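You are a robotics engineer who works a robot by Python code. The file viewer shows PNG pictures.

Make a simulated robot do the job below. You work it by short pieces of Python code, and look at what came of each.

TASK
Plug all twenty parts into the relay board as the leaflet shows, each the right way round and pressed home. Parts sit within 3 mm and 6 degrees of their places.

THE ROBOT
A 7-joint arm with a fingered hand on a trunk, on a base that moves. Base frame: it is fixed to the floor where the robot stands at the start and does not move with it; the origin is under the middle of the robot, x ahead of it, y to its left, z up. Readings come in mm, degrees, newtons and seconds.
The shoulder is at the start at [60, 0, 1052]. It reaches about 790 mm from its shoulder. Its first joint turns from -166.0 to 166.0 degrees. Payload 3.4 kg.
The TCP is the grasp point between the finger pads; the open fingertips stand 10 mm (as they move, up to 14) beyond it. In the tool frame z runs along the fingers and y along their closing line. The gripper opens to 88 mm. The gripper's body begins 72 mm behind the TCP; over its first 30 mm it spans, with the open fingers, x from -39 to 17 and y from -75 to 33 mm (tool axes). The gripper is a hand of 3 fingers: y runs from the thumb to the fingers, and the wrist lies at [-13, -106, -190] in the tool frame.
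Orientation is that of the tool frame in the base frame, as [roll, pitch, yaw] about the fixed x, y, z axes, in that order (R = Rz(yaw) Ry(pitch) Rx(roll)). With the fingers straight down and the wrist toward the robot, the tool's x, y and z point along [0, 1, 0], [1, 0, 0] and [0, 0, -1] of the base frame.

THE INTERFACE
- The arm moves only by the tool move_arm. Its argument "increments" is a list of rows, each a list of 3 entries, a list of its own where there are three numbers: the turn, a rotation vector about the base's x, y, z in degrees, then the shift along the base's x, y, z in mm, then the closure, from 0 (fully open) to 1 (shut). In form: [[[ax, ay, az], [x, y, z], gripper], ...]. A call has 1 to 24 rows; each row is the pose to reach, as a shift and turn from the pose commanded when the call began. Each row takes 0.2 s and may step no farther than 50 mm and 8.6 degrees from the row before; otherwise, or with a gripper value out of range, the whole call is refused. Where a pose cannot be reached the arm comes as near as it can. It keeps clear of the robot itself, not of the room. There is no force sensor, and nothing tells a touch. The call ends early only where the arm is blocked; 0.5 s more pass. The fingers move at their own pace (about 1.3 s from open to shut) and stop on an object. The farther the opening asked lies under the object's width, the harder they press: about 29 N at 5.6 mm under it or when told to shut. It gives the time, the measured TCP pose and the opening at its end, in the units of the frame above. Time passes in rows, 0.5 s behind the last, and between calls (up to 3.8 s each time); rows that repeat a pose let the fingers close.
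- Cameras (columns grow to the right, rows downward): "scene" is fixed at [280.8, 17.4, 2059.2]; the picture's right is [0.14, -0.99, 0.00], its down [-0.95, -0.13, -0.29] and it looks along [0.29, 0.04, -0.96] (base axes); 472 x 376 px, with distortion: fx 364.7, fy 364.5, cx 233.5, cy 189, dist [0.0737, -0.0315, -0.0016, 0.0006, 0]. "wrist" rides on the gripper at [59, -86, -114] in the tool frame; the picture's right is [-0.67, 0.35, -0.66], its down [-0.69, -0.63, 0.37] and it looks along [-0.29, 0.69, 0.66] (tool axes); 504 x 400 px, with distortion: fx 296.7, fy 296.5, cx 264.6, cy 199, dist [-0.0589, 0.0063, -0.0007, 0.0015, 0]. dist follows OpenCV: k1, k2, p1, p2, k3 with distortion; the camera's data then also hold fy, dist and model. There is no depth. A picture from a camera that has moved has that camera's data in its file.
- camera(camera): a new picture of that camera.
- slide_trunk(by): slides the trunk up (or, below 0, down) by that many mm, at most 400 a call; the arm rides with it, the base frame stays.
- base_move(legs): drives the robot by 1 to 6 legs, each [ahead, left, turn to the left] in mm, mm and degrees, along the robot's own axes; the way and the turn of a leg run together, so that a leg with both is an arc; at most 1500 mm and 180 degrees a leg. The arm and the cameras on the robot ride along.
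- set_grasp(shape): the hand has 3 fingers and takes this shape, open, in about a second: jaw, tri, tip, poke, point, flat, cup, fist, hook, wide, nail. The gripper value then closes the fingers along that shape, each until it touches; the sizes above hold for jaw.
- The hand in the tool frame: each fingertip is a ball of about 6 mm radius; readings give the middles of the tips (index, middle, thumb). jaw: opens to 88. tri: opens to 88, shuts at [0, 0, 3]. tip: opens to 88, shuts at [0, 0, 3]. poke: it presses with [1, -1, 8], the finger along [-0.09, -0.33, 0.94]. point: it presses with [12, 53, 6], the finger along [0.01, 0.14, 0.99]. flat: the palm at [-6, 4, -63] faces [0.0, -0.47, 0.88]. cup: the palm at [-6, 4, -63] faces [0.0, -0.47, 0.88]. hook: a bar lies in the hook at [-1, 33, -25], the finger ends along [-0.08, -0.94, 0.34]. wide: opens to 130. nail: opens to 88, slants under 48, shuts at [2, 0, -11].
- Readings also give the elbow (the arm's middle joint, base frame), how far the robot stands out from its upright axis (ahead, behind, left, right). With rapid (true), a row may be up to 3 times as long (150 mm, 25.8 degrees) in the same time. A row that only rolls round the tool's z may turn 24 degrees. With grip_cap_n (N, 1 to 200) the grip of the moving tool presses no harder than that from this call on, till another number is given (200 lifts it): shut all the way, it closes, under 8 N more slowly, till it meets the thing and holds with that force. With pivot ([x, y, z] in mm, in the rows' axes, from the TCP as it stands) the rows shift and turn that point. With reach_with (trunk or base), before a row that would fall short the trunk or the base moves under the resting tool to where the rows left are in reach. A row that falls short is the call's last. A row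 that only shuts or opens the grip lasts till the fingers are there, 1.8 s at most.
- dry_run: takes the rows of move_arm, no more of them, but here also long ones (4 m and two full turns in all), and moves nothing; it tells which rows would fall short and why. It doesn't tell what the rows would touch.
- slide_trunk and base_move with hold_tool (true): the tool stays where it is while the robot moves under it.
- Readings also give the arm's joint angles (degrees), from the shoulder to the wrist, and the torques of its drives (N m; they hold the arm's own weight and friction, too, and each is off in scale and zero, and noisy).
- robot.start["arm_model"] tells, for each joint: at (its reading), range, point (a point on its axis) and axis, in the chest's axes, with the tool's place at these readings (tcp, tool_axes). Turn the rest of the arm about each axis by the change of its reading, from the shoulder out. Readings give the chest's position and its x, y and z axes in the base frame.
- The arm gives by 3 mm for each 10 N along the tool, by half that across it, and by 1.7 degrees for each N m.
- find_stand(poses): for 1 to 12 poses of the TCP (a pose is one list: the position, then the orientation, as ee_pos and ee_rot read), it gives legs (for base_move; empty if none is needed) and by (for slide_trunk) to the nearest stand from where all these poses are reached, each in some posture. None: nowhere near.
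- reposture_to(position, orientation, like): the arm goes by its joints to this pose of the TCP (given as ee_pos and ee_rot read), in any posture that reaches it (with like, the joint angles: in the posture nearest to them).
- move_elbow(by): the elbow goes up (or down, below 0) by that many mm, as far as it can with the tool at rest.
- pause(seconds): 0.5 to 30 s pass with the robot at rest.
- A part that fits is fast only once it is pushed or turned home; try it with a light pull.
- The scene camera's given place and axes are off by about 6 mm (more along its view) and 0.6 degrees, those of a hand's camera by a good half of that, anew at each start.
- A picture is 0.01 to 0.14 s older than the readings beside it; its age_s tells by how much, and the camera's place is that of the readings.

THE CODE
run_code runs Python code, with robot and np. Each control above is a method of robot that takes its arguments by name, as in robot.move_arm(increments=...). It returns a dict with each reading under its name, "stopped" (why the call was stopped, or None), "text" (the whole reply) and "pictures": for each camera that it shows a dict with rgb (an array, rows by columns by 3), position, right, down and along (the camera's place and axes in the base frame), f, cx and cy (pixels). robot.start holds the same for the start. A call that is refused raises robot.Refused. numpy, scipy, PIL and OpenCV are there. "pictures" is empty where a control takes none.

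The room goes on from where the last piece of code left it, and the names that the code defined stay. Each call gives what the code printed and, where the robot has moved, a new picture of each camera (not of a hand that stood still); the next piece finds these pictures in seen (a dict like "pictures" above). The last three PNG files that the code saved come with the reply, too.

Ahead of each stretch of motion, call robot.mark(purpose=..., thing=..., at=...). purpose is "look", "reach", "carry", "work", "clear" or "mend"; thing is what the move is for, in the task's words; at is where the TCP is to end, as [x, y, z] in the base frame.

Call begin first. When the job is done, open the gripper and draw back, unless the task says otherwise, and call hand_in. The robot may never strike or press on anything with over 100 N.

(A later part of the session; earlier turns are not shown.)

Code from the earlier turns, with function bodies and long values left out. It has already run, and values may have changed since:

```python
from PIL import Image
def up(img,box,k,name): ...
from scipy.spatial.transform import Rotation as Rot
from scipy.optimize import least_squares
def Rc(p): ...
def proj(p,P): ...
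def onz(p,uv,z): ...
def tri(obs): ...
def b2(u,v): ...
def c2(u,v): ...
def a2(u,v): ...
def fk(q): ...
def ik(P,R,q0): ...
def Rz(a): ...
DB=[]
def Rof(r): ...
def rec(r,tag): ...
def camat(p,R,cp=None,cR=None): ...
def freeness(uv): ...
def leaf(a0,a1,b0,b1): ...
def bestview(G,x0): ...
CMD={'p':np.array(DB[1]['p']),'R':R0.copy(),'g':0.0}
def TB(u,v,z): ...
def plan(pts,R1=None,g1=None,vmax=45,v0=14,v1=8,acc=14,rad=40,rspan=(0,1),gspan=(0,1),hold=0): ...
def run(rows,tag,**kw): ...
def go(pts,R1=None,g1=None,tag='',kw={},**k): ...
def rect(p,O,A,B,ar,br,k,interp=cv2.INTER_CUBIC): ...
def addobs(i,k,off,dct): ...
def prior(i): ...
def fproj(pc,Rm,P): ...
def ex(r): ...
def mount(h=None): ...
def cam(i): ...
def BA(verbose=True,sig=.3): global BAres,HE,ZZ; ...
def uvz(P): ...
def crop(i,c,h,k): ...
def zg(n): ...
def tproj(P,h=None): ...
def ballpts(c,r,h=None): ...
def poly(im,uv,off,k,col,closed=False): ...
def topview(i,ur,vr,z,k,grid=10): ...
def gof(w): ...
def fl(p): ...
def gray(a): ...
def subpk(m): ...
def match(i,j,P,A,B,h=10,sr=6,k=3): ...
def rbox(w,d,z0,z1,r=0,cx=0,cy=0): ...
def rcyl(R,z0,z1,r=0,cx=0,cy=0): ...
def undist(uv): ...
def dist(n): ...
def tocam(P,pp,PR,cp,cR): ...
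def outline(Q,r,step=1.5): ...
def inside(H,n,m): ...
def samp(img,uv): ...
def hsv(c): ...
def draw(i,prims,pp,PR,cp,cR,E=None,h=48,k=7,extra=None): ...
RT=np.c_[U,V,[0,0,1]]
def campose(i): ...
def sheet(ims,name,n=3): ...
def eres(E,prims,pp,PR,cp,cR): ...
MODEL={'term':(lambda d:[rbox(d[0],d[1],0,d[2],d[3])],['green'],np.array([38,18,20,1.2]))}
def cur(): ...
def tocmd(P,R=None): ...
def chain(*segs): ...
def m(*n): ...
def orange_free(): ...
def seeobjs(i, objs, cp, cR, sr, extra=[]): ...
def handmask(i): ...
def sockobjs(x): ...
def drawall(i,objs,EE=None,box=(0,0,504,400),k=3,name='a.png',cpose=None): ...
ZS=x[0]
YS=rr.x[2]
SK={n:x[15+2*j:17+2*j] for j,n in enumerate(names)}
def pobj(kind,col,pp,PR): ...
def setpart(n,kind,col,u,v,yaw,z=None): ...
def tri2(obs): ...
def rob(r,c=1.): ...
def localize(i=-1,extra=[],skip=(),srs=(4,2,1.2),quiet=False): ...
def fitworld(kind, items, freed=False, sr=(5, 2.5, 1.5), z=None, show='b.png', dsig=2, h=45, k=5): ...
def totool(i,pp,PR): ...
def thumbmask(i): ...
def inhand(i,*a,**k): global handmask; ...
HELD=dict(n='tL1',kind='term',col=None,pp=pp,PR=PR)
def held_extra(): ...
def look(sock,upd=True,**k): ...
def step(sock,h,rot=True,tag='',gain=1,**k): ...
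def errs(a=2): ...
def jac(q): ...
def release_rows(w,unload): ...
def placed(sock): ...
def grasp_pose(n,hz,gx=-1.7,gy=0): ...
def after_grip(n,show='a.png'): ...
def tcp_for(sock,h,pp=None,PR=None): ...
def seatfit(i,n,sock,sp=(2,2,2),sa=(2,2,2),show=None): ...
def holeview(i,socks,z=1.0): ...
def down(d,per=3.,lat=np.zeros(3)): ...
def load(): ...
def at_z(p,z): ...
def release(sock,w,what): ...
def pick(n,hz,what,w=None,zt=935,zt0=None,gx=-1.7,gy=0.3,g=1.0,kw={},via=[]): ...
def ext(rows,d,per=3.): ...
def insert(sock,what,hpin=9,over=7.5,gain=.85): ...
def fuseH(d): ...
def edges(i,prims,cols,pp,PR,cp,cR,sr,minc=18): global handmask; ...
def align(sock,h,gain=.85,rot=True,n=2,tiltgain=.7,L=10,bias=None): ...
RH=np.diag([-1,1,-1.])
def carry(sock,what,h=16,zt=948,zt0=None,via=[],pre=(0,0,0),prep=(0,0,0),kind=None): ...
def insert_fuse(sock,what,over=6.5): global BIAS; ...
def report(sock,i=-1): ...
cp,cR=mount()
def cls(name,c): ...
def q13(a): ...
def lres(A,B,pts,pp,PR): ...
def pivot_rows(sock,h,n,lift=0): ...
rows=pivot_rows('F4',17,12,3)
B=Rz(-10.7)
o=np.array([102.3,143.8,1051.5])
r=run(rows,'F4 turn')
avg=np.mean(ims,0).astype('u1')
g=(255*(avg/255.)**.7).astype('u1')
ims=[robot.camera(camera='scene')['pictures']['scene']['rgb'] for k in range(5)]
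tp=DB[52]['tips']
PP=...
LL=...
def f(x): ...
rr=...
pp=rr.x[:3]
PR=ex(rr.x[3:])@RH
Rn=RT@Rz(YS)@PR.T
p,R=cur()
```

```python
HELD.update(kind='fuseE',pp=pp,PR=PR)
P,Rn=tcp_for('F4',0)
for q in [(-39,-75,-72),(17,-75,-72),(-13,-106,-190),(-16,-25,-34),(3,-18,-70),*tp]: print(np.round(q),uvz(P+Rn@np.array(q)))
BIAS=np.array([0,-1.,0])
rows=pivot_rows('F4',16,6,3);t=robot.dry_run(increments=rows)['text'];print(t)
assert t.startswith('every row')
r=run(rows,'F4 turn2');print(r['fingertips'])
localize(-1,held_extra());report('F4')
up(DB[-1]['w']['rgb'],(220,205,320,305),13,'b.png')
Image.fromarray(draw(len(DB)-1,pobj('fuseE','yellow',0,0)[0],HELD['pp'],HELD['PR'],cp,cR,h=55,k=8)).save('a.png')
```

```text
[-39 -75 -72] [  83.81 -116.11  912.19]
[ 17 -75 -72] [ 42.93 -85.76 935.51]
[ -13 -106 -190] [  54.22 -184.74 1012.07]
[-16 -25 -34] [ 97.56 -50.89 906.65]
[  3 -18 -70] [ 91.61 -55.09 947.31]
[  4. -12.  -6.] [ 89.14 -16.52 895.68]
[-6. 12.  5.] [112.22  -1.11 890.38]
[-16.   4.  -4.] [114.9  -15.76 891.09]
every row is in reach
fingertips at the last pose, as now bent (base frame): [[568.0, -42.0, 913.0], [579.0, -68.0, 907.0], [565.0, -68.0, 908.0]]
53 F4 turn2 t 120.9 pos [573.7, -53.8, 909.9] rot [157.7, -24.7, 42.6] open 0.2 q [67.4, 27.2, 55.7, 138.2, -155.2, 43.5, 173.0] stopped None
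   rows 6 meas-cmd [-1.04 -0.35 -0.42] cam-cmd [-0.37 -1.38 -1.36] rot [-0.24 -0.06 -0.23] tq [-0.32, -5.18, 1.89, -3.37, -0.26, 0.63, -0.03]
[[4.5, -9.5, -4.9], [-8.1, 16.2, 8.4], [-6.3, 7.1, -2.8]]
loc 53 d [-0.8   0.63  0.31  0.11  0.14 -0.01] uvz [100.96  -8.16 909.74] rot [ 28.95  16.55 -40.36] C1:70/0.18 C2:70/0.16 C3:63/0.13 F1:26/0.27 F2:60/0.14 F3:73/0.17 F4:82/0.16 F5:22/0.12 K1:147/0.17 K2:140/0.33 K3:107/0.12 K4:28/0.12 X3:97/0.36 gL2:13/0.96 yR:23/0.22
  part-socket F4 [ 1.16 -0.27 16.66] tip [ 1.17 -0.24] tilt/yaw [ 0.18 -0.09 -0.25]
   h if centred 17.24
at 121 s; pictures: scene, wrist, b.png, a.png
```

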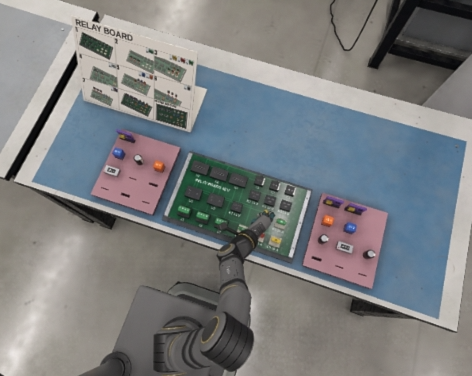

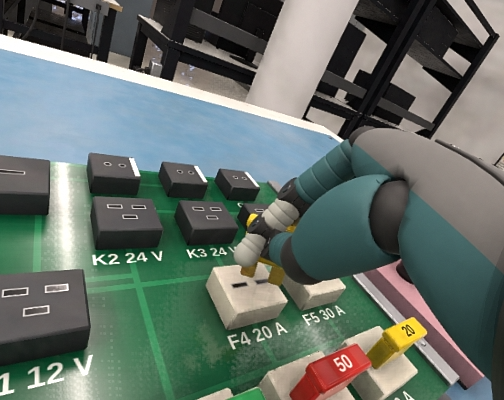

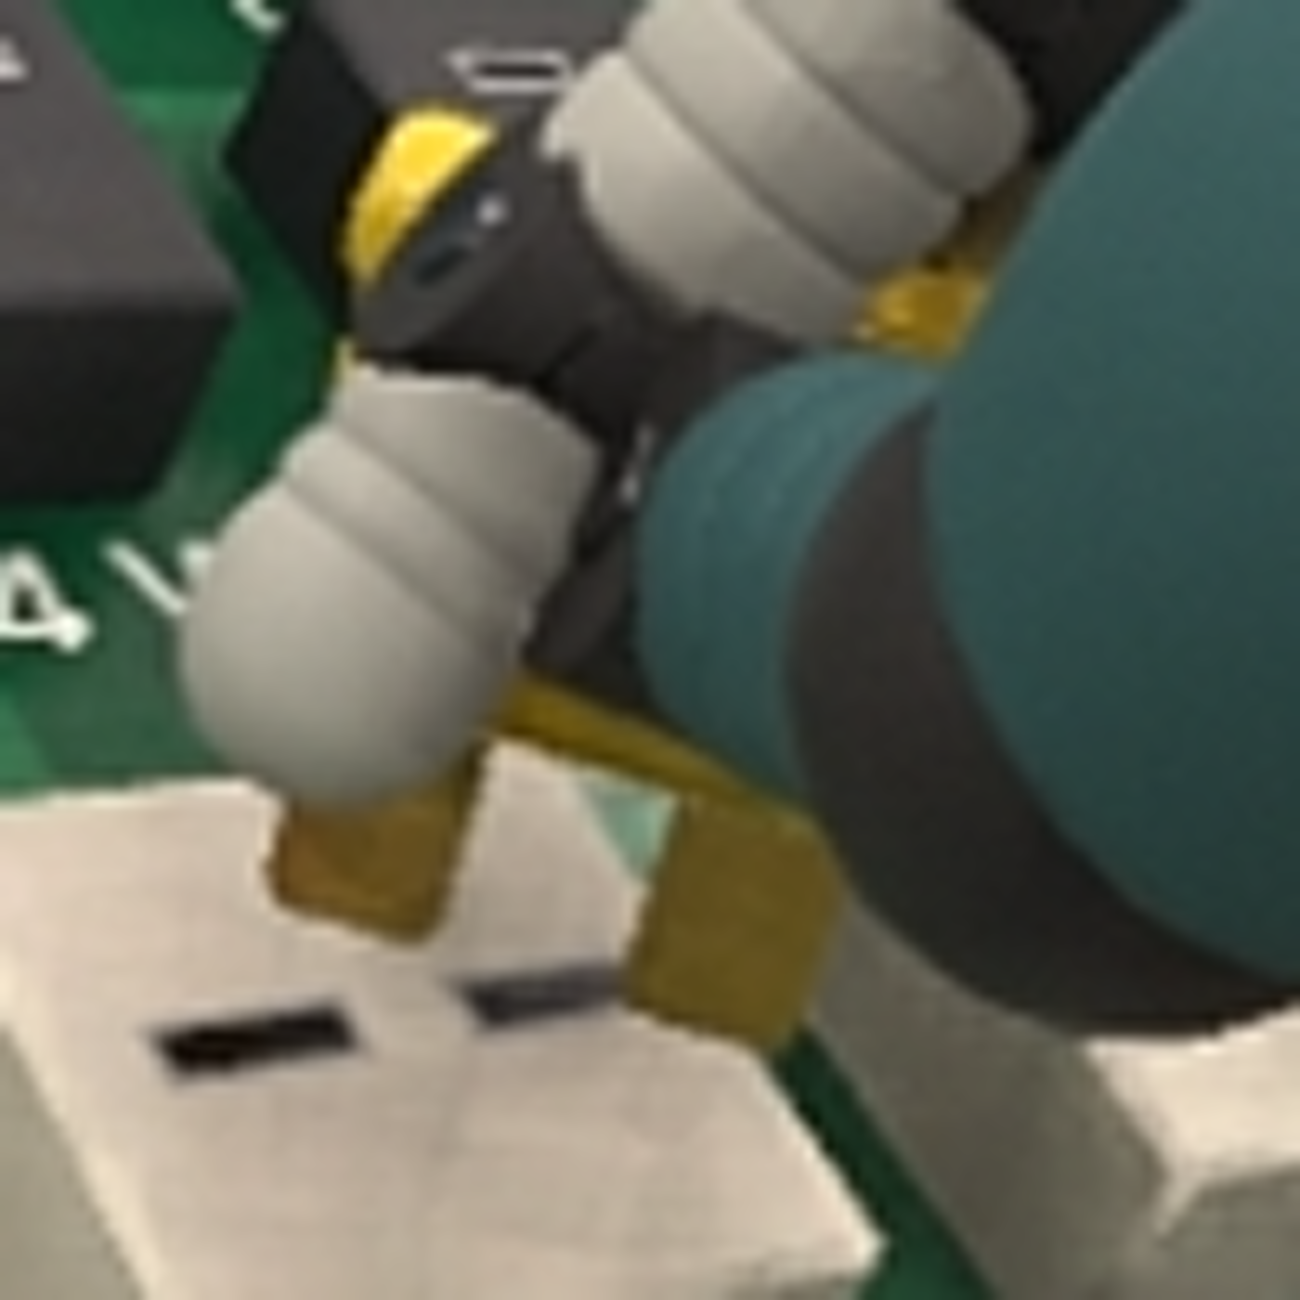

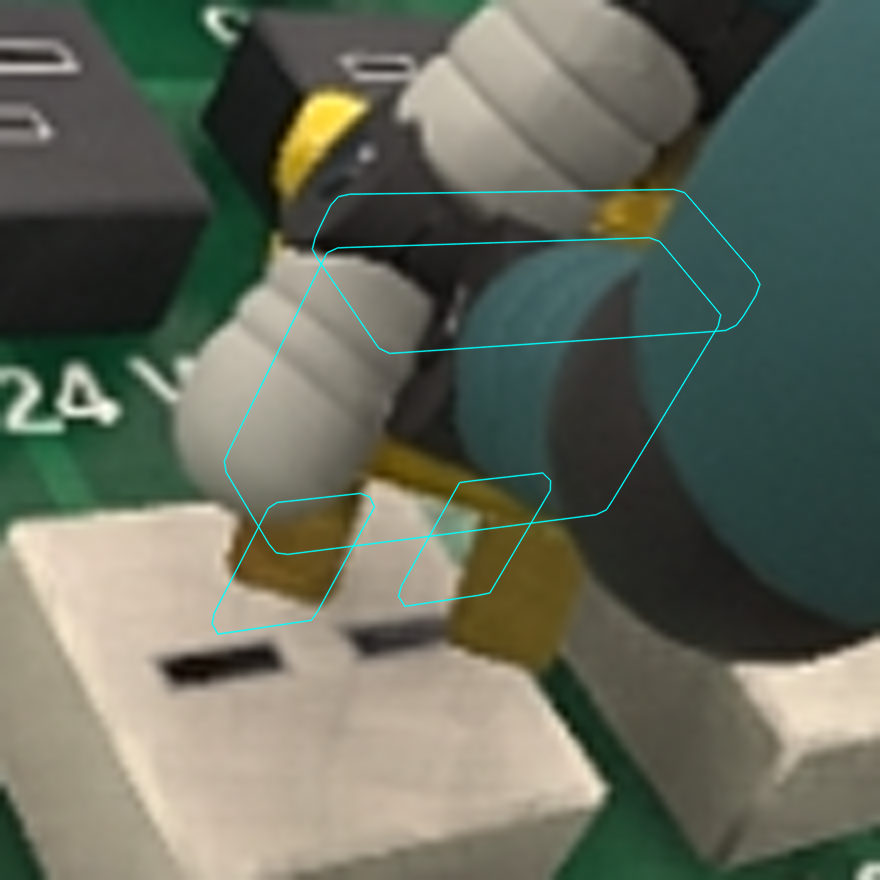

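```python
r=run([[[0,0,0],[0,0,4.],1.0],[[0,0,0],[0,0,7.],1.0]],'F4 ease grip',grip_cap_n=7);print(r['fingertips'])
localize(-1,held_extra())
up(DB[-1]['w']['rgb'],(210,200,310,300),13,'a.png')
```

```text
54 F4 ease grip t 122.0 pos [574.9, -55.4, 915.8] rot [157.7, -24.7, 42.6] open 0.2 q [71.8, 28.1, 60.5, 138.3, -153.4, 43.3, 169.7] stopped None
   rows 2 meas-cmd [ 0.16 -1.95 -1.52] cam-cmd [-0.14 -0.49 -2.01] rot [-0.24 -0.06 -0.23] tq [0.53, -4.68, 2.47, -3.07, -0.3, 0.61, 0.0]
[[3.8, -2.1, -0.2], [-8.1, 13.0, 7.4], [-5.8, 0.4, 0.4]]
loc 54 d [-1.45  0.66  1.28  0.11  0.13 -0.02] uvz [101.26  -8.04 916.84] rot [ 29.    16.56 -40.39] C1:91/0.15 C2:68/0.14 C3:60/0.21 F2:56/0.17 F3:70/0.18 F4:97/0.17 F5:30/0.14 K1:156/0.18 K2:146/0.32 K3:110/0.17 K4:24/0.16 X3:100/0.40 yR:33/0.26
at 122 s; pictures: scene, wrist, a.png
```

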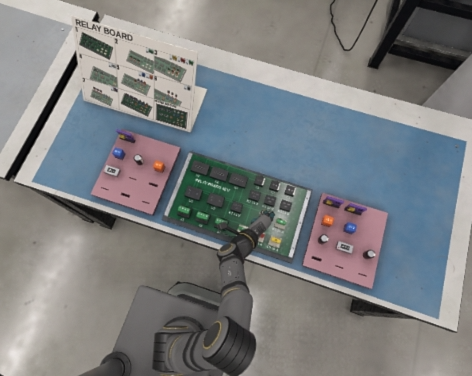

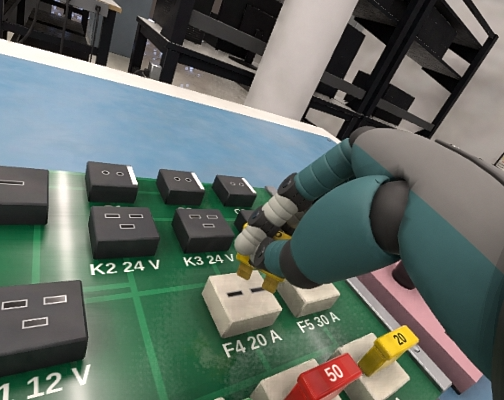

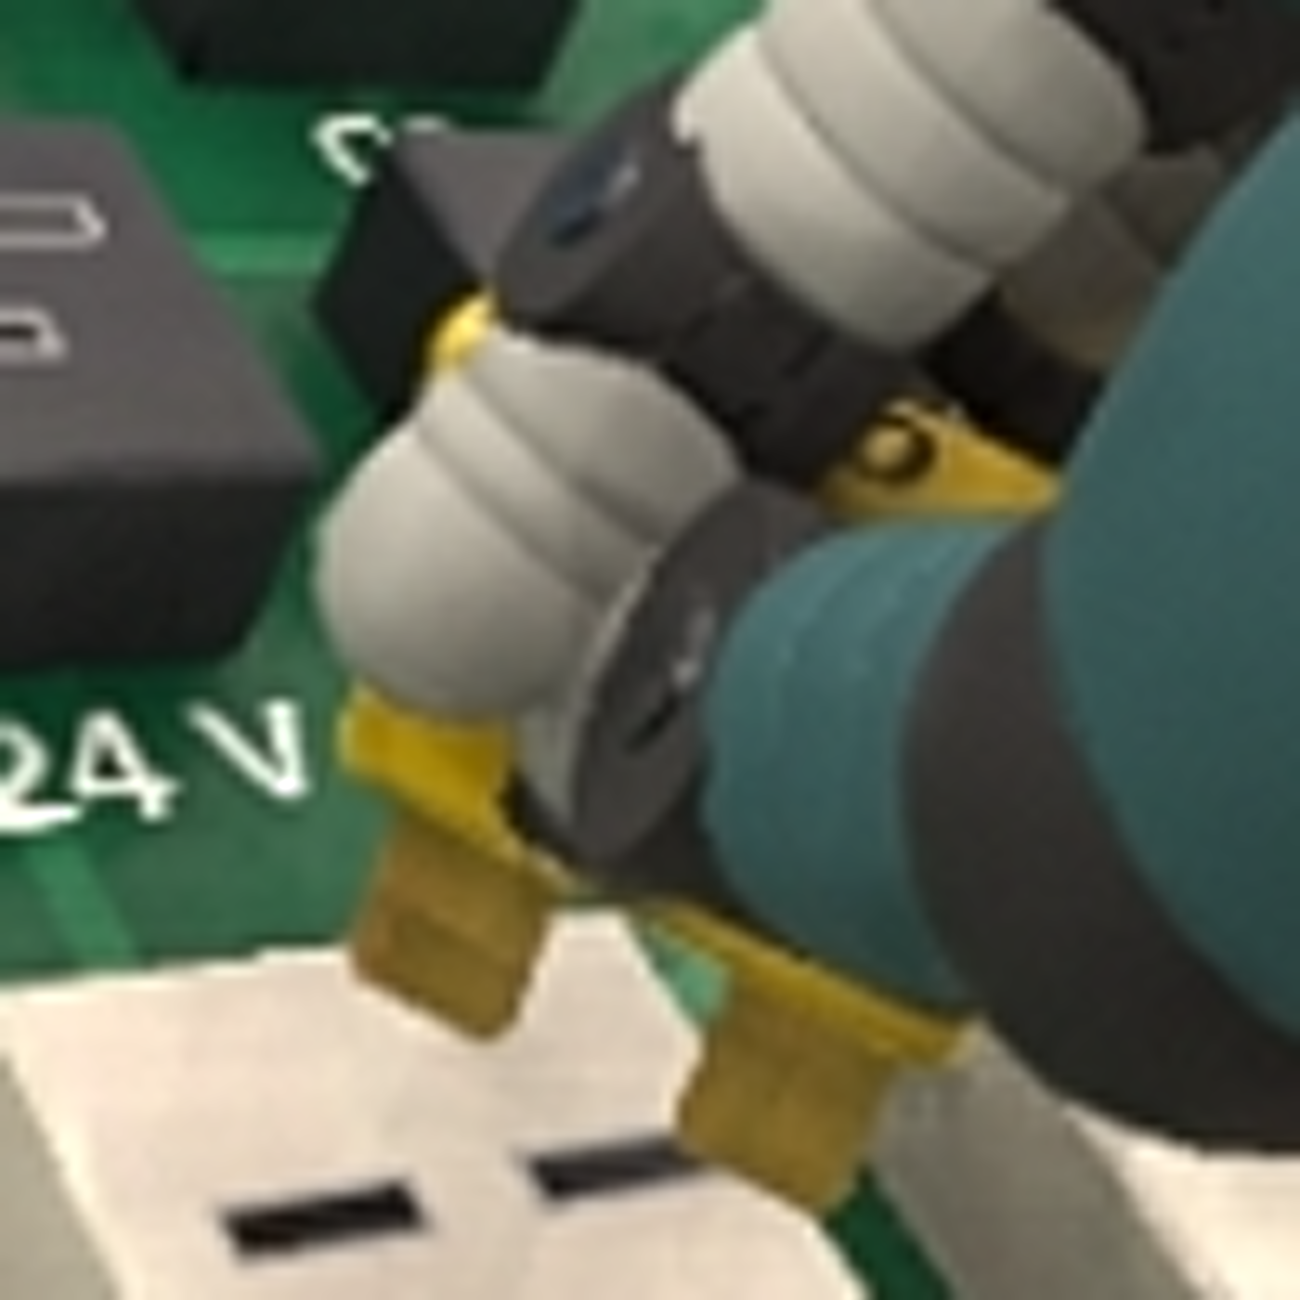

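```python
def pnp(i,off,PP,LL,x0,extra=lambda t:[]):
    global q13
    q13=lambda a:(np.array(a,float)+.5)/13-.5+off
    tp=DB[i]['tips']
    def f(x):
        PR=ex(x[3:])@RH;pp=x[:3];t=(tp-pp)@PR
        return np.concatenate([(fproj(cp,cR,PR@np.array(P)+pp)-q13(q))/s_ for P,q,s_ in PP]+[lres(A,B,q,pp,PR)/s_ for A,B,q,s_ in LL]+[extra(t)])
    rr=least_squares(f,x0);print(rr.x,rr.fun,np.sqrt(np.diag(np.linalg.inv(rr.jac.T@rr.jac))))
    pp=rr.x[:3];PR=ex(rr.x[3:])@RH;print('tips in part frame',(tp-pp)@PR,'part z in tool',PR[:,2],'x',PR[:,0])
    Image.fromarray(draw(i,pobj('fuseE','yellow',0,0)[0],pp,PR,cp,cR,h=50,k=9,extra=tp)).save('a.png')
    Rn=RT@Rz(YS)@PR.T;print('needed tool rot',Rot.from_matrix(Rn).as_euler('xyz',degrees=True),RT.T@Rot.from_matrix(Rn@cur()[1].T).as_rotvec(degrees=True))
    p,R=cur();print('now: tips of blades',[uvz(p+R@(pp+PR@[a,0,-11.3])) for a in(-12,12)],'base',uvz(p+R@pp))
    HELD.update(pp=pp,PR=PR);P,Rn=tcp_for('F4',0)
    for q in [(-39,-75,-72),(17,-75,-72),(-13,-106,-190),(-6,-25,-34),(55,-86,-109),*tp]: print(np.round(q),uvz(P+Rn@np.array(q)))
    return rr.x
PP=[((-11.9,0,-11.3),(348,968),.6),((-4.1,0,-11.3),(497,1048),.6),((4.1,0,-11.3),(670,1138),.6),((11.9,0,-11.3),(828,1218),.6),((2.6,0,23.6),(893,447),2.),((-14.2,-4,.1),(335,762),.6),((14.2,-4,.1),(945,1068),.6)]
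LL=[((-4.1,0,-11),(-4.1,0,0),[(520,1000),(550,915)],.6),((-11.9,0,-11),(-11.9,0,0),[(357,935),(390,835)],.6),((4.1,0,-11),(4.1,0,0),[(690,1075),(720,990)],.6),((11.9,0,-11),(11.9,0,0),[(860,1150),(888,1080)],.6),((-15,4.8,22.9),(15,4.8,22.9),[(950,408),(1055,468)],.6),((-15,-5,22.9),(-15,5,22.9),[(440,325),(465,303)],1.)]
x54=pnp(54,np.array([210,200]),PP,LL,[-10,3,12,25,0,-10],lambda t:[(t[1,1]+t[2,1]+1.5)/2/.8])
```

```text
[-15.16   2.21  12.64  23.58 -34.12  13.33] [-0.5  -0.32  0.43 -0.13 -0.24 -0.5   0.39  0.05  0.52 -0.7  -0.28  0.58 -0.14  1.1  -0.26 -0.07 -0.27 -0.02  0.18  0.62 -0.03  0.13  0.51 -0.78
 -0.51 -0.32 -0.76] [0.3  0.39 0.52 1.12 0.76 1.12]
tips in part frame [[ -7.35 -14.    17.11]
 [ -3.64   5.72  12.16]
 [ -0.2   -8.44  13.01]] part z in tool [ 0.49  0.44 -0.75] x [-0.81 -0.09 -0.59]
needed tool rot [149.67 -29.62 101.42] [ 8.16  4.12 55.03]
now: tips of blades [array([105.85,  -0.11, 887.97]), array([119.57, -19.58, 890.95])] base [112.73  -8.12 900.63]
[-39 -75 -72] [188.63 -95.59 896.99]
[ 17 -75 -72] [ 143.53 -113.92  924.66]
[ -13 -106 -190] [ 239.67 -168.06  984.77]
[ -6 -25 -34] [135.12 -50.04 906.74]
[  55  -86 -109] [ 135.62 -147.56  966.38]
[ 4. -2. -0.] [105.3  -22.4  896.27]
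[-8. 13.  7.] [109.02  -2.68 891.32]
[-6.  0.  0.] [112.44 -16.84 892.18]
at 122 s; pictures: a.png
```

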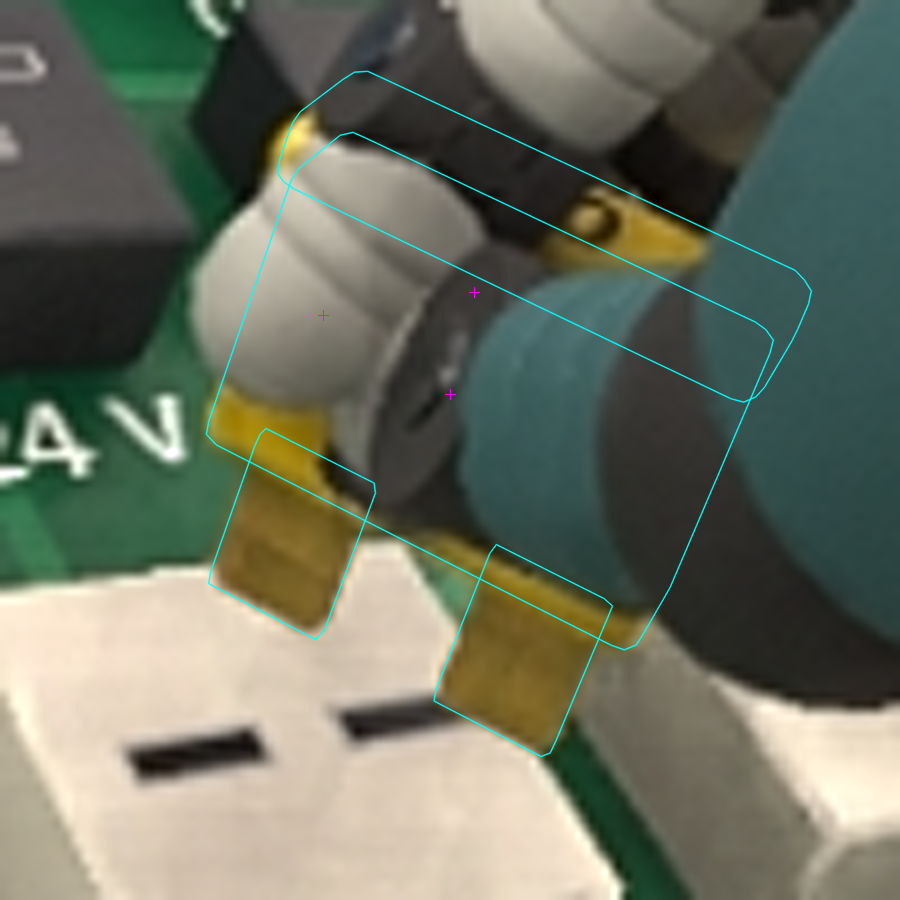

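```python
for h in (0,6):
    P,Rn=tcp_for('F4',h);print('h',h)
    for n in ('F2','F3','F5'):
        print(n,[((TB(SK[n][0]+a,SK[n][1]+b,ZS+23.8)-P)@Rn).round() for a in(-15.4,15.4) for b in(-5,5)])
BIAS=np.array([0,0.,0])
rows=pivot_rows('F4',17,9,1);print(robot.dry_run(increments=rows)['text'])
q=np.array(DB[-1]['q'])
for a,b,g in rows[::2]:
    q,e=ik(B.T@(CMD['p']+b-o),B.T@ex(a)@CMD['R'],q);print(q.round(),round(e,1))
sc=DB[52]['s'];up(sc['rgb'],(190,175,300,255),12,'a.png')
sc=DB[54]['s'];up(sc['rgb'],(190,195,300,275),12,'b.png')
```

```text
h 0
F2 [array([ 31., -46., -17.]), array([ 28., -37., -14.]), array([  6., -49., -35.]), array([  3., -40., -32.])]
F3 [array([-13., -51., -49.]), array([-17., -42., -46.]), array([-38., -54., -67.]), array([-41., -45., -64.])]
F5 [array([-34.,   5., -30.]), array([-37.,  14., -27.]), array([-59.,   2., -48.]), array([-62.,  11., -45.])]
h 6
F2 [array([ 28., -48., -12.]), array([ 25., -39.,  -9.]), array([  3., -51., -30.]), array([ -0., -42., -27.])]
F3 [array([-16., -54., -44.]), array([-20., -45., -41.]), array([-41., -56., -63.]), array([-44., -48., -59.])]
F5 [array([-37.,   3., -25.]), array([-40.,  12., -22.]), array([-62.,  -0., -43.]), array([-65.,   9., -40.])]
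every row is in reach
fingertips at the last pose, as now bent (base frame): [[561.0, -56.0, 913.0], [581.0, -63.0, 909.0], [565.0, -64.0, 909.0]]
[  76.   29.   62.  139. -161.   40.  172.] 0.0
[  99.   61.   78.  137. -164.   33.  135.] 0.0
[ 104.   70.   77.  131. -164.   12.  118.] 0.0
[ 103.   72.   74.  121. -164.  -10.  110.] 0.0
[  99.   72.   71.  112. -164.  -24.  107.] 0.0
Traceback (most recent call last):
  File "code66", line 11, in <module>
    sc=DB[52]['s'];up(sc['rgb'],(190,175,300,255),12,'a.png')
                      ~~^^^^^^^
TypeError: 'NoneType' object is not subscriptable
at 122 s; pictures: scene, wrist
```

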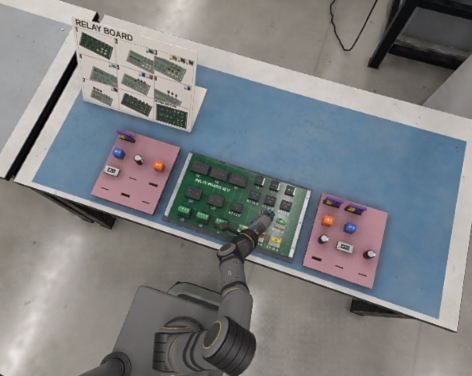

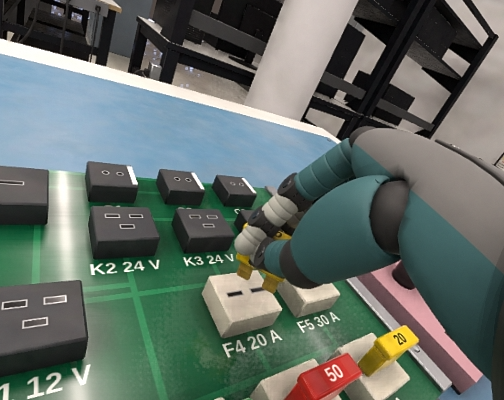

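```python
r=run(rows,'F4 turn3');print(r['fingertips'],r['elbow'])
localize(-1,held_extra());report('F4')
up(DB[-1]['w']['rgb'],(210,200,310,300),13,'b.png')
Image.fromarray(draw(len(DB)-1,pobj('fuseE','yellow',0,0)[0],HELD['pp'],HELD['PR'],cp,cR,h=55,k=8)).save('a.png')
```

```text
55 F4 turn3 t 124.4 pos [562.8, -58.1, 913.0] rot [149.5, -29.6, 101.7] open 0.2 q [97.3, 68.4, 68.5, 112.4, -154.4, -25.2, 99.1] stopped None
   rows 9 meas-cmd [-0.68  0.13  0.34] cam-cmd [ 0.34 -0.36 -1.51] rot [-0.09 -0.22 -0.06] tq [-0.26, -8.06, 5.4, -1.52, 0.39, -0.31, -0.02]
[[4.2, 0.3, 0.7], [-9.0, 12.8, 7.1], [-5.3, -0.9, -0.5]] [112.4, -111.8, 1136.1]
loc 55 d [ 0.47  0.7  -0.28 -0.08  0.07  0.02] uvz [106.6  -16.72 911.79] rot [23.63 34.04 13.69] C1:31/0.18 F1:108/0.33 F2:60/0.18 F4:85/0.17 F5:59/0.39 J3:48/0.13 K1:134/0.20 K2:55/0.14 K4:9/0.42 U1:30/0.10 U2:115/0.24 X1:88/0.17 X2:68/0.17 X3:94/0.17 tR:25/0.48 gL2:83/0.65 gL1:37/0.36 rR:76/0.28 yR:23/0.43
  part-socket F4 [-1.46  1.54 16.65] tip [-1.44  1.56] tilt/yaw [ 0.08 -0.1   0.22]
   h if centred 17.85
at 124 s; pictures: scene, wrist, b.png, a.png
```

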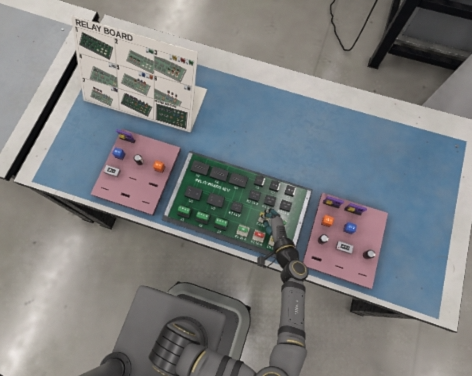

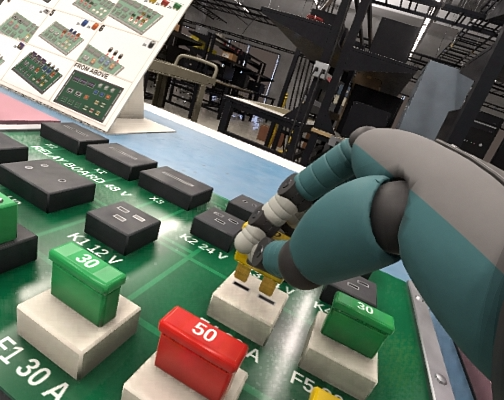

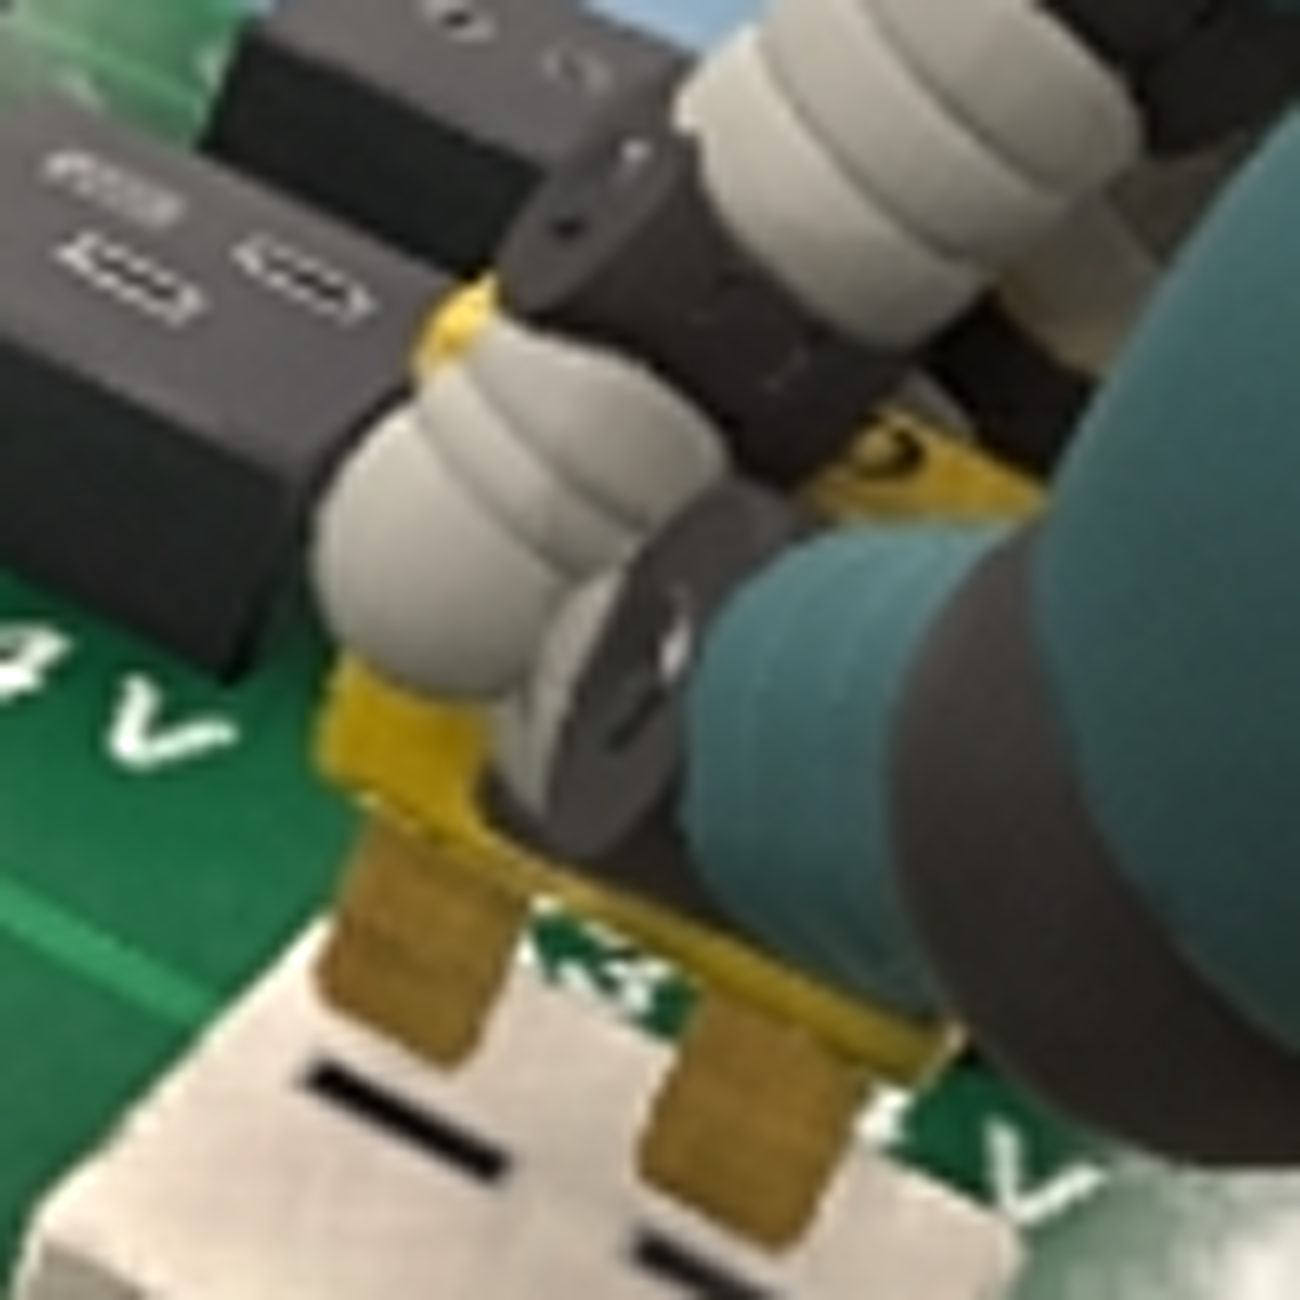

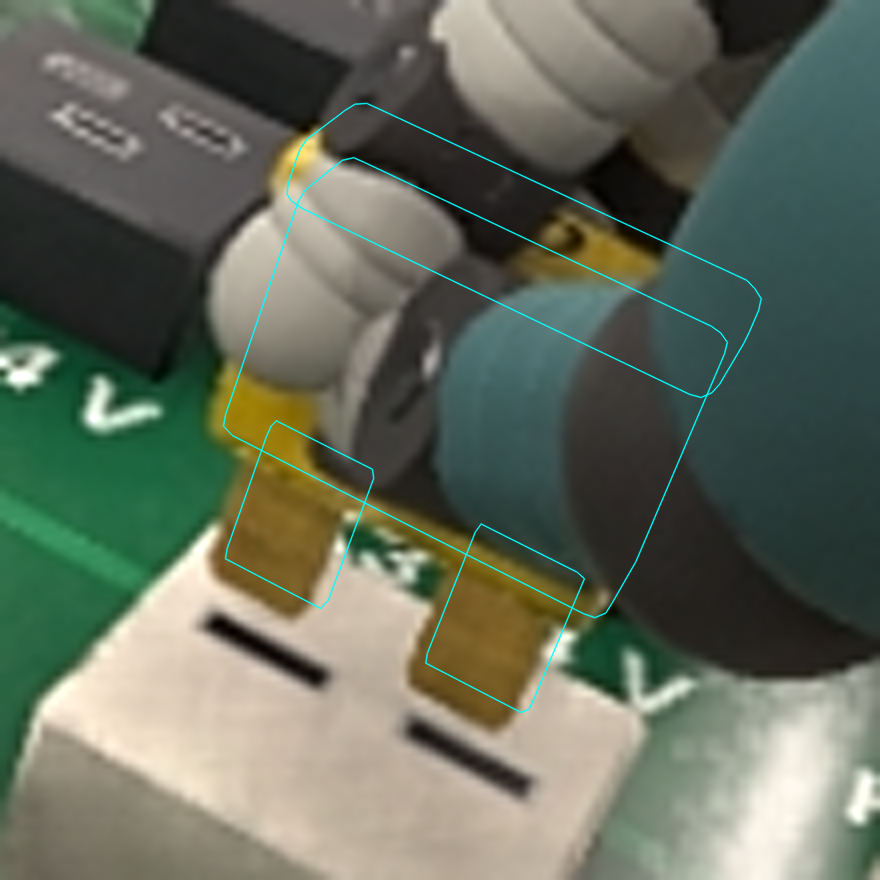

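```python
PP=[((-11.9,0,-11.3),(312,990),.6),((-4.1,0,-11.3),(460,1075),.6),((4.1,0,-11.3),(632,1170),.6),((11.9,0,-11.3),(790,1258),.6),((2.6,0,23.6),(885,455),2.),((-14.3,-4,.1),(310,778),.9),((14.3,-4,.1),(918,1090),.9)]
LL=[((-4.1,0,-11),(-4.1,0,0),[(482,1030),(522,920)],.6),((-11.9,0,-11),(-11.9,0,0),[(322,945),(365,835)],.6),((4.1,0,-11),(4.1,0,0),[(648,1120),(695,1005)],.6),((11.9,0,-11),(11.9,0,0),[(818,1200),(862,1090)],.6),((-15,4.8,22.9),(15,4.8,22.9),[(930,420),(1040,482)],.6),((-15,-5,22.9),(-15,5,22.9),[(425,335),(465,295)],1.)]
x55=pnp(55,np.array([210,200]),PP,LL,x54,lambda t:[(t[1,1]+t[2,1]+1.5)/2/.6]);report('F4')
```

```text
[-14.32   0.31  12.53  26.99 -32.86  14.85] [-0.9  -0.13  0.22 -0.05 -0.25 -0.5   0.46 -0.43  0.52 -0.52 -0.59 -0.15  0.11  1.12 -0.26  0.32  0.01 -0.01  0.21  0.47  0.01  0.63  0.85 -0.11
 -1.05 -0.1  -0.4 ] [0.25 0.31 0.44 1.21 0.86 1.29]
tips in part frame [[ -8.24 -10.89  17.22]
 [ -2.51   6.93  12.63]
 [  0.29  -8.91  13.16]] part z in tool [ 0.46  0.49 -0.74] x [-0.81 -0.1  -0.57]
needed tool rot [146.19 -27.28 103.28] [ 3.65 -0.85 -0.01]
now: tips of blades [array([ 98.6 ,  -8.57, 884.37]), array([122.6 ,  -8.59, 884.02])] base [110.76  -7.86 895.47]
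[-39 -75 -72] [189.11 -93.36 893.03]
[ 17 -75 -72] [ 143.63 -113.59  918.7 ]
[ -13 -106 -190] [ 238.99 -171.23  976.76]
[ -6 -25 -34] [135.26 -48.71 904.82]
[  55  -86 -109] [ 135.17 -149.89  958.  ]
[4. 0. 1.] [104.41 -18.29 896.38]
[-9. 13.  7.] [110.14  -0.47 891.79]
[-5. -1. -0.] [112.93 -16.32 892.32]
  part-socket F4 [-1.89 -0.46 16.31] tip [-2.03 -1.09] tilt/yaw [-3.65  0.85  0.01]
   h if centred 16.20
at 124 s; pictures: a.png
```

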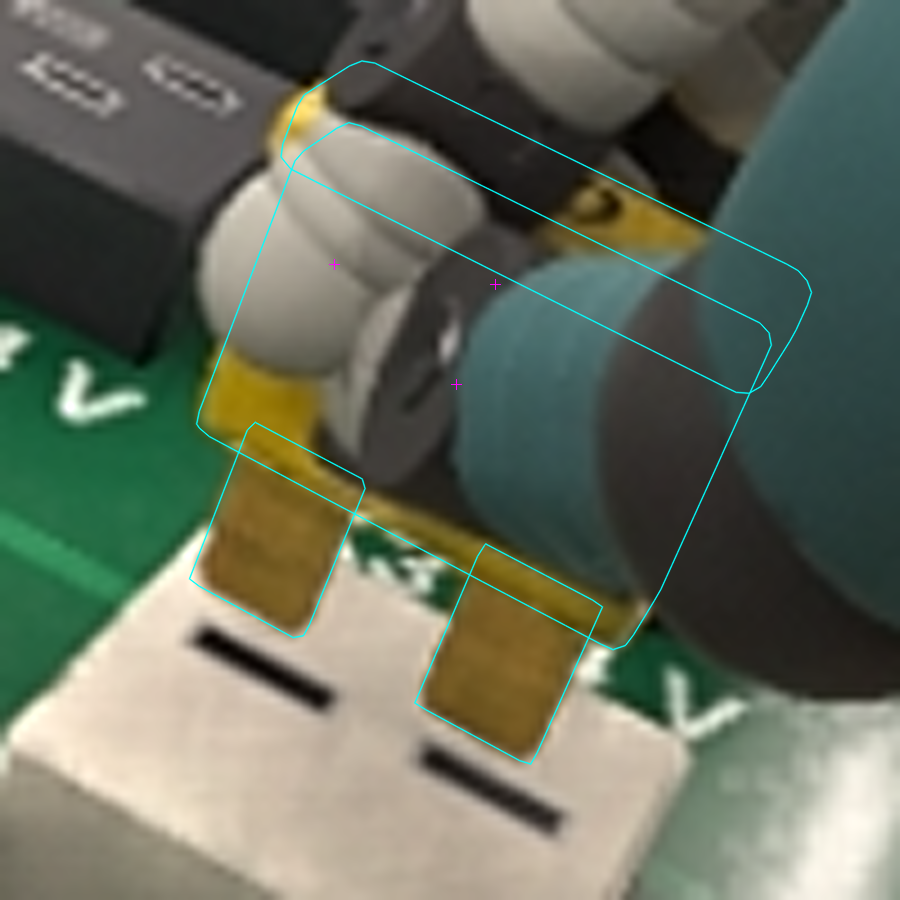

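```python
BIAS=np.array([0,0.2,0])
r=run(align('F4',12.8,gain=.85,tiltgain=.4),'F4 align');print(r['fingertips'])
def lookE(show='b.png'):
    i=len(DB)-1
    pp,PR,im=inhand(i,'fuseB','yellow',HELD['pp'],HELD['PR'],sp=(.5,.5,.5),sa=(1,1,1),srs=(2.5,1.5,1.2),piv=np.array([-7,6,3.]))
    HELD.update(pp=pp,PR=PR);localize(i,held_extra());report('F4')
    Image.fromarray(im).save('a.png');up(DB[-1]['w']['rgb'],(215,235,305,315),13,show)
MODEL['fuseB']=(MODEL['fuseE'][0],[None,None,'brass','brass'],np.zeros(1))
lookE()
```

```text
56 F4 align t 125.3 pos [563.2, -60.3, 907.9] rot [148.4, -29.1, 102.3] open 0.2 q [96.7, 68.7, 67.0, 112.0, -150.7, -25.7, 94.1] stopped None
   rows 2 meas-cmd [-0.41 -0.45 -0.98] cam-cmd [-1.14 -0.52 -2.26] rot [0.22 0.11 0.01] tq [-0.21, -8.01, 5.32, -1.39, 0.38, -0.32, -0.01]
[[4.2, 0.3, 0.7], [-9.0, 12.8, 7.1], [-5.3, -0.9, -0.5]]
inhand 56 d [-0.29 -0.64  0.5   0.55 -0.19  0.31] sd [0.28 0.3  0.37 0.78 0.76 0.75] base at [-14.61  -0.46  12.95] n 53 med 0.1
loc 56 d [ 1.59  0.95  0.65 -0.09  0.15 -0.03] uvz [108.19 -15.76 907.91] rot [24.6  33.8  14.06] C1:28/0.16 F1:117/0.25 F2:73/0.35 F3:8/0.49 F4:97/0.40 F5:69/0.26 J3:43/0.33 K1:129/0.18 K2:62/0.16 U1:28/0.14 U2:124/0.25 X1:86/0.18 X2:71/0.19 X3:98/0.15 tR:22/0.83 gL2:95/0.49 gL1:33/0.47 rR:57/0.32 yR:43/0.38
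  part-socket F4 [-0.2   0.34 11.79] tip [-0.27 -0.22] tilt/yaw [-3.22  0.45 -0.02]
   h if centred 12.03
at 125 s; pictures: scene, wrist, a.png, b.png
```

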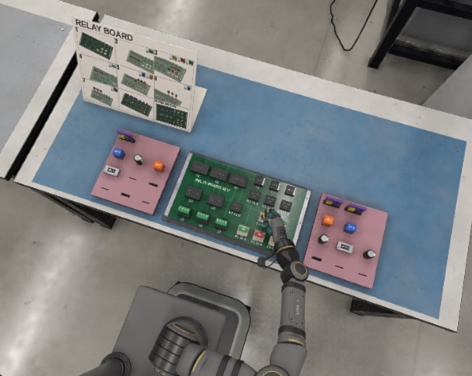

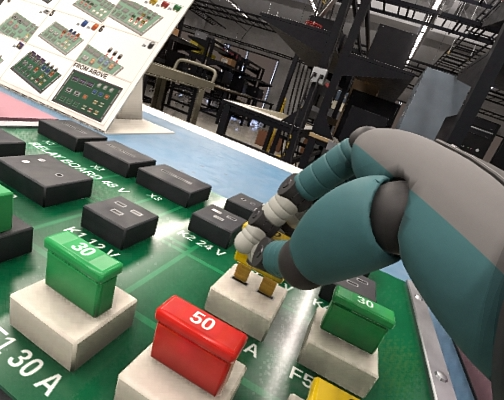

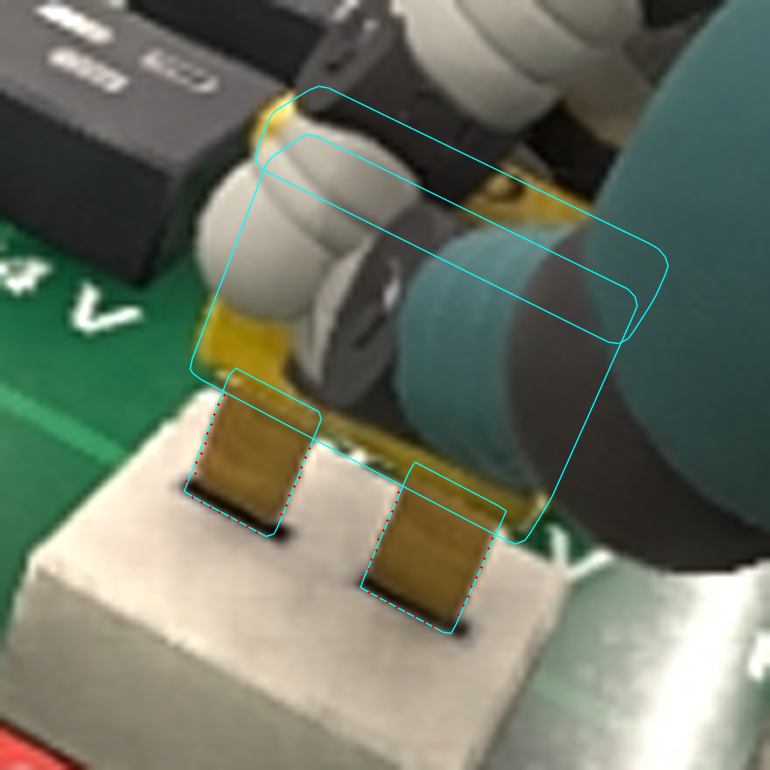

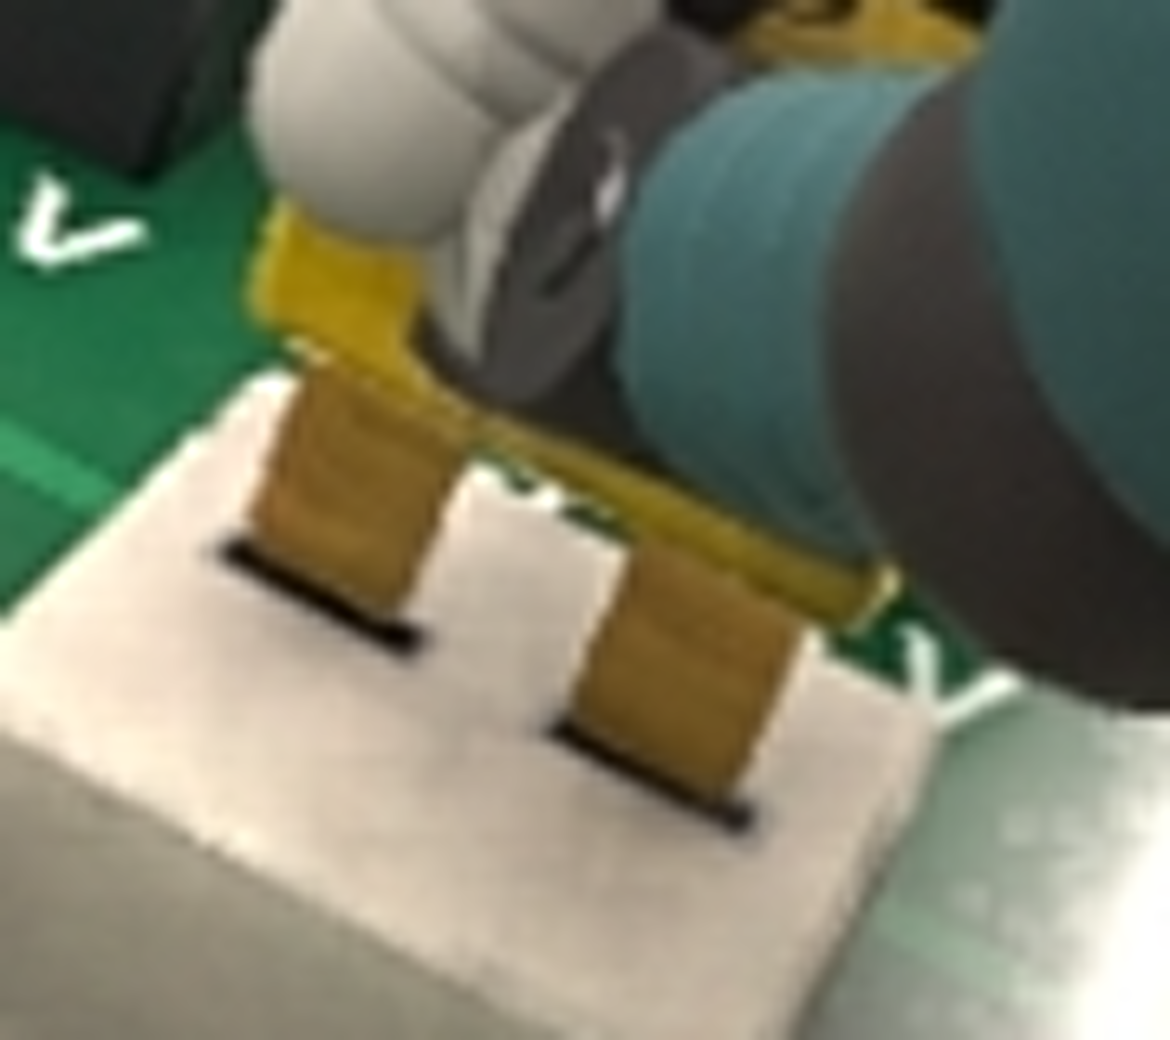

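```python
robot.mark(purpose='work',thing='press yellow fuse home in F4',at=fl(tcp_for('F4',0)[0]))
z0=load();r=run(down(6,2),'F4 enter');print(r['fingertips']);localize(-1,held_extra());report('F4');print(load()-z0)
up(DB[-1]['w']['rgb'],(215,225,305,315),12,'b.png')
```

```text
57 F4 enter t 126.3 pos [563.2, -60.7, 905.2] rot [148.2, -28.9, 102.2] open 0.3 q [95.4, 66.6, 64.8, 111.9, -144.4, -27.0, 88.9] stopped None
   rows 3 meas-cmd [-0.41 -0.85  2.32] cam-cmd [ 0.25 -0.5   0.28] rot [ 0.06 -0.1  -0.18] tq [-0.21, -7.93, 3.71, -1.32, 0.05, 0.02, -0.07]
[[4.2, 0.3, 0.7], [-9.0, 12.8, 7.1], [-5.3, -0.9, -0.5]]
loc 57 d [ 0.65  1.23 -0.58 -0.    0.17  0.1 ] uvz [108.15 -16.02 903.6 ] rot [24.77 33.79 14.09] C1:29/0.21 F1:116/0.29 F2:86/0.30 F3:15/0.51 F4:47/0.29 F5:45/0.42 J3:52/0.22 K1:114/0.19 K2:52/0.19 U1:28/0.18 U2:119/0.23 X1:89/0.15 X2:73/0.20 X3:95/0.15 tR:14/0.44 gL2:93/0.49 gL1:35/0.32 rR:51/0.27 yR:20/0.65
  part-socket F4 [-0.24  0.13  7.5 ] tip [-0.32 -0.4 ] tilt/yaw [-3.05  0.46 -0.04]
   h if centred 7.61
[-0.04 -0.26  1.68]
at 126 s; pictures: scene, wrist, b.png
```

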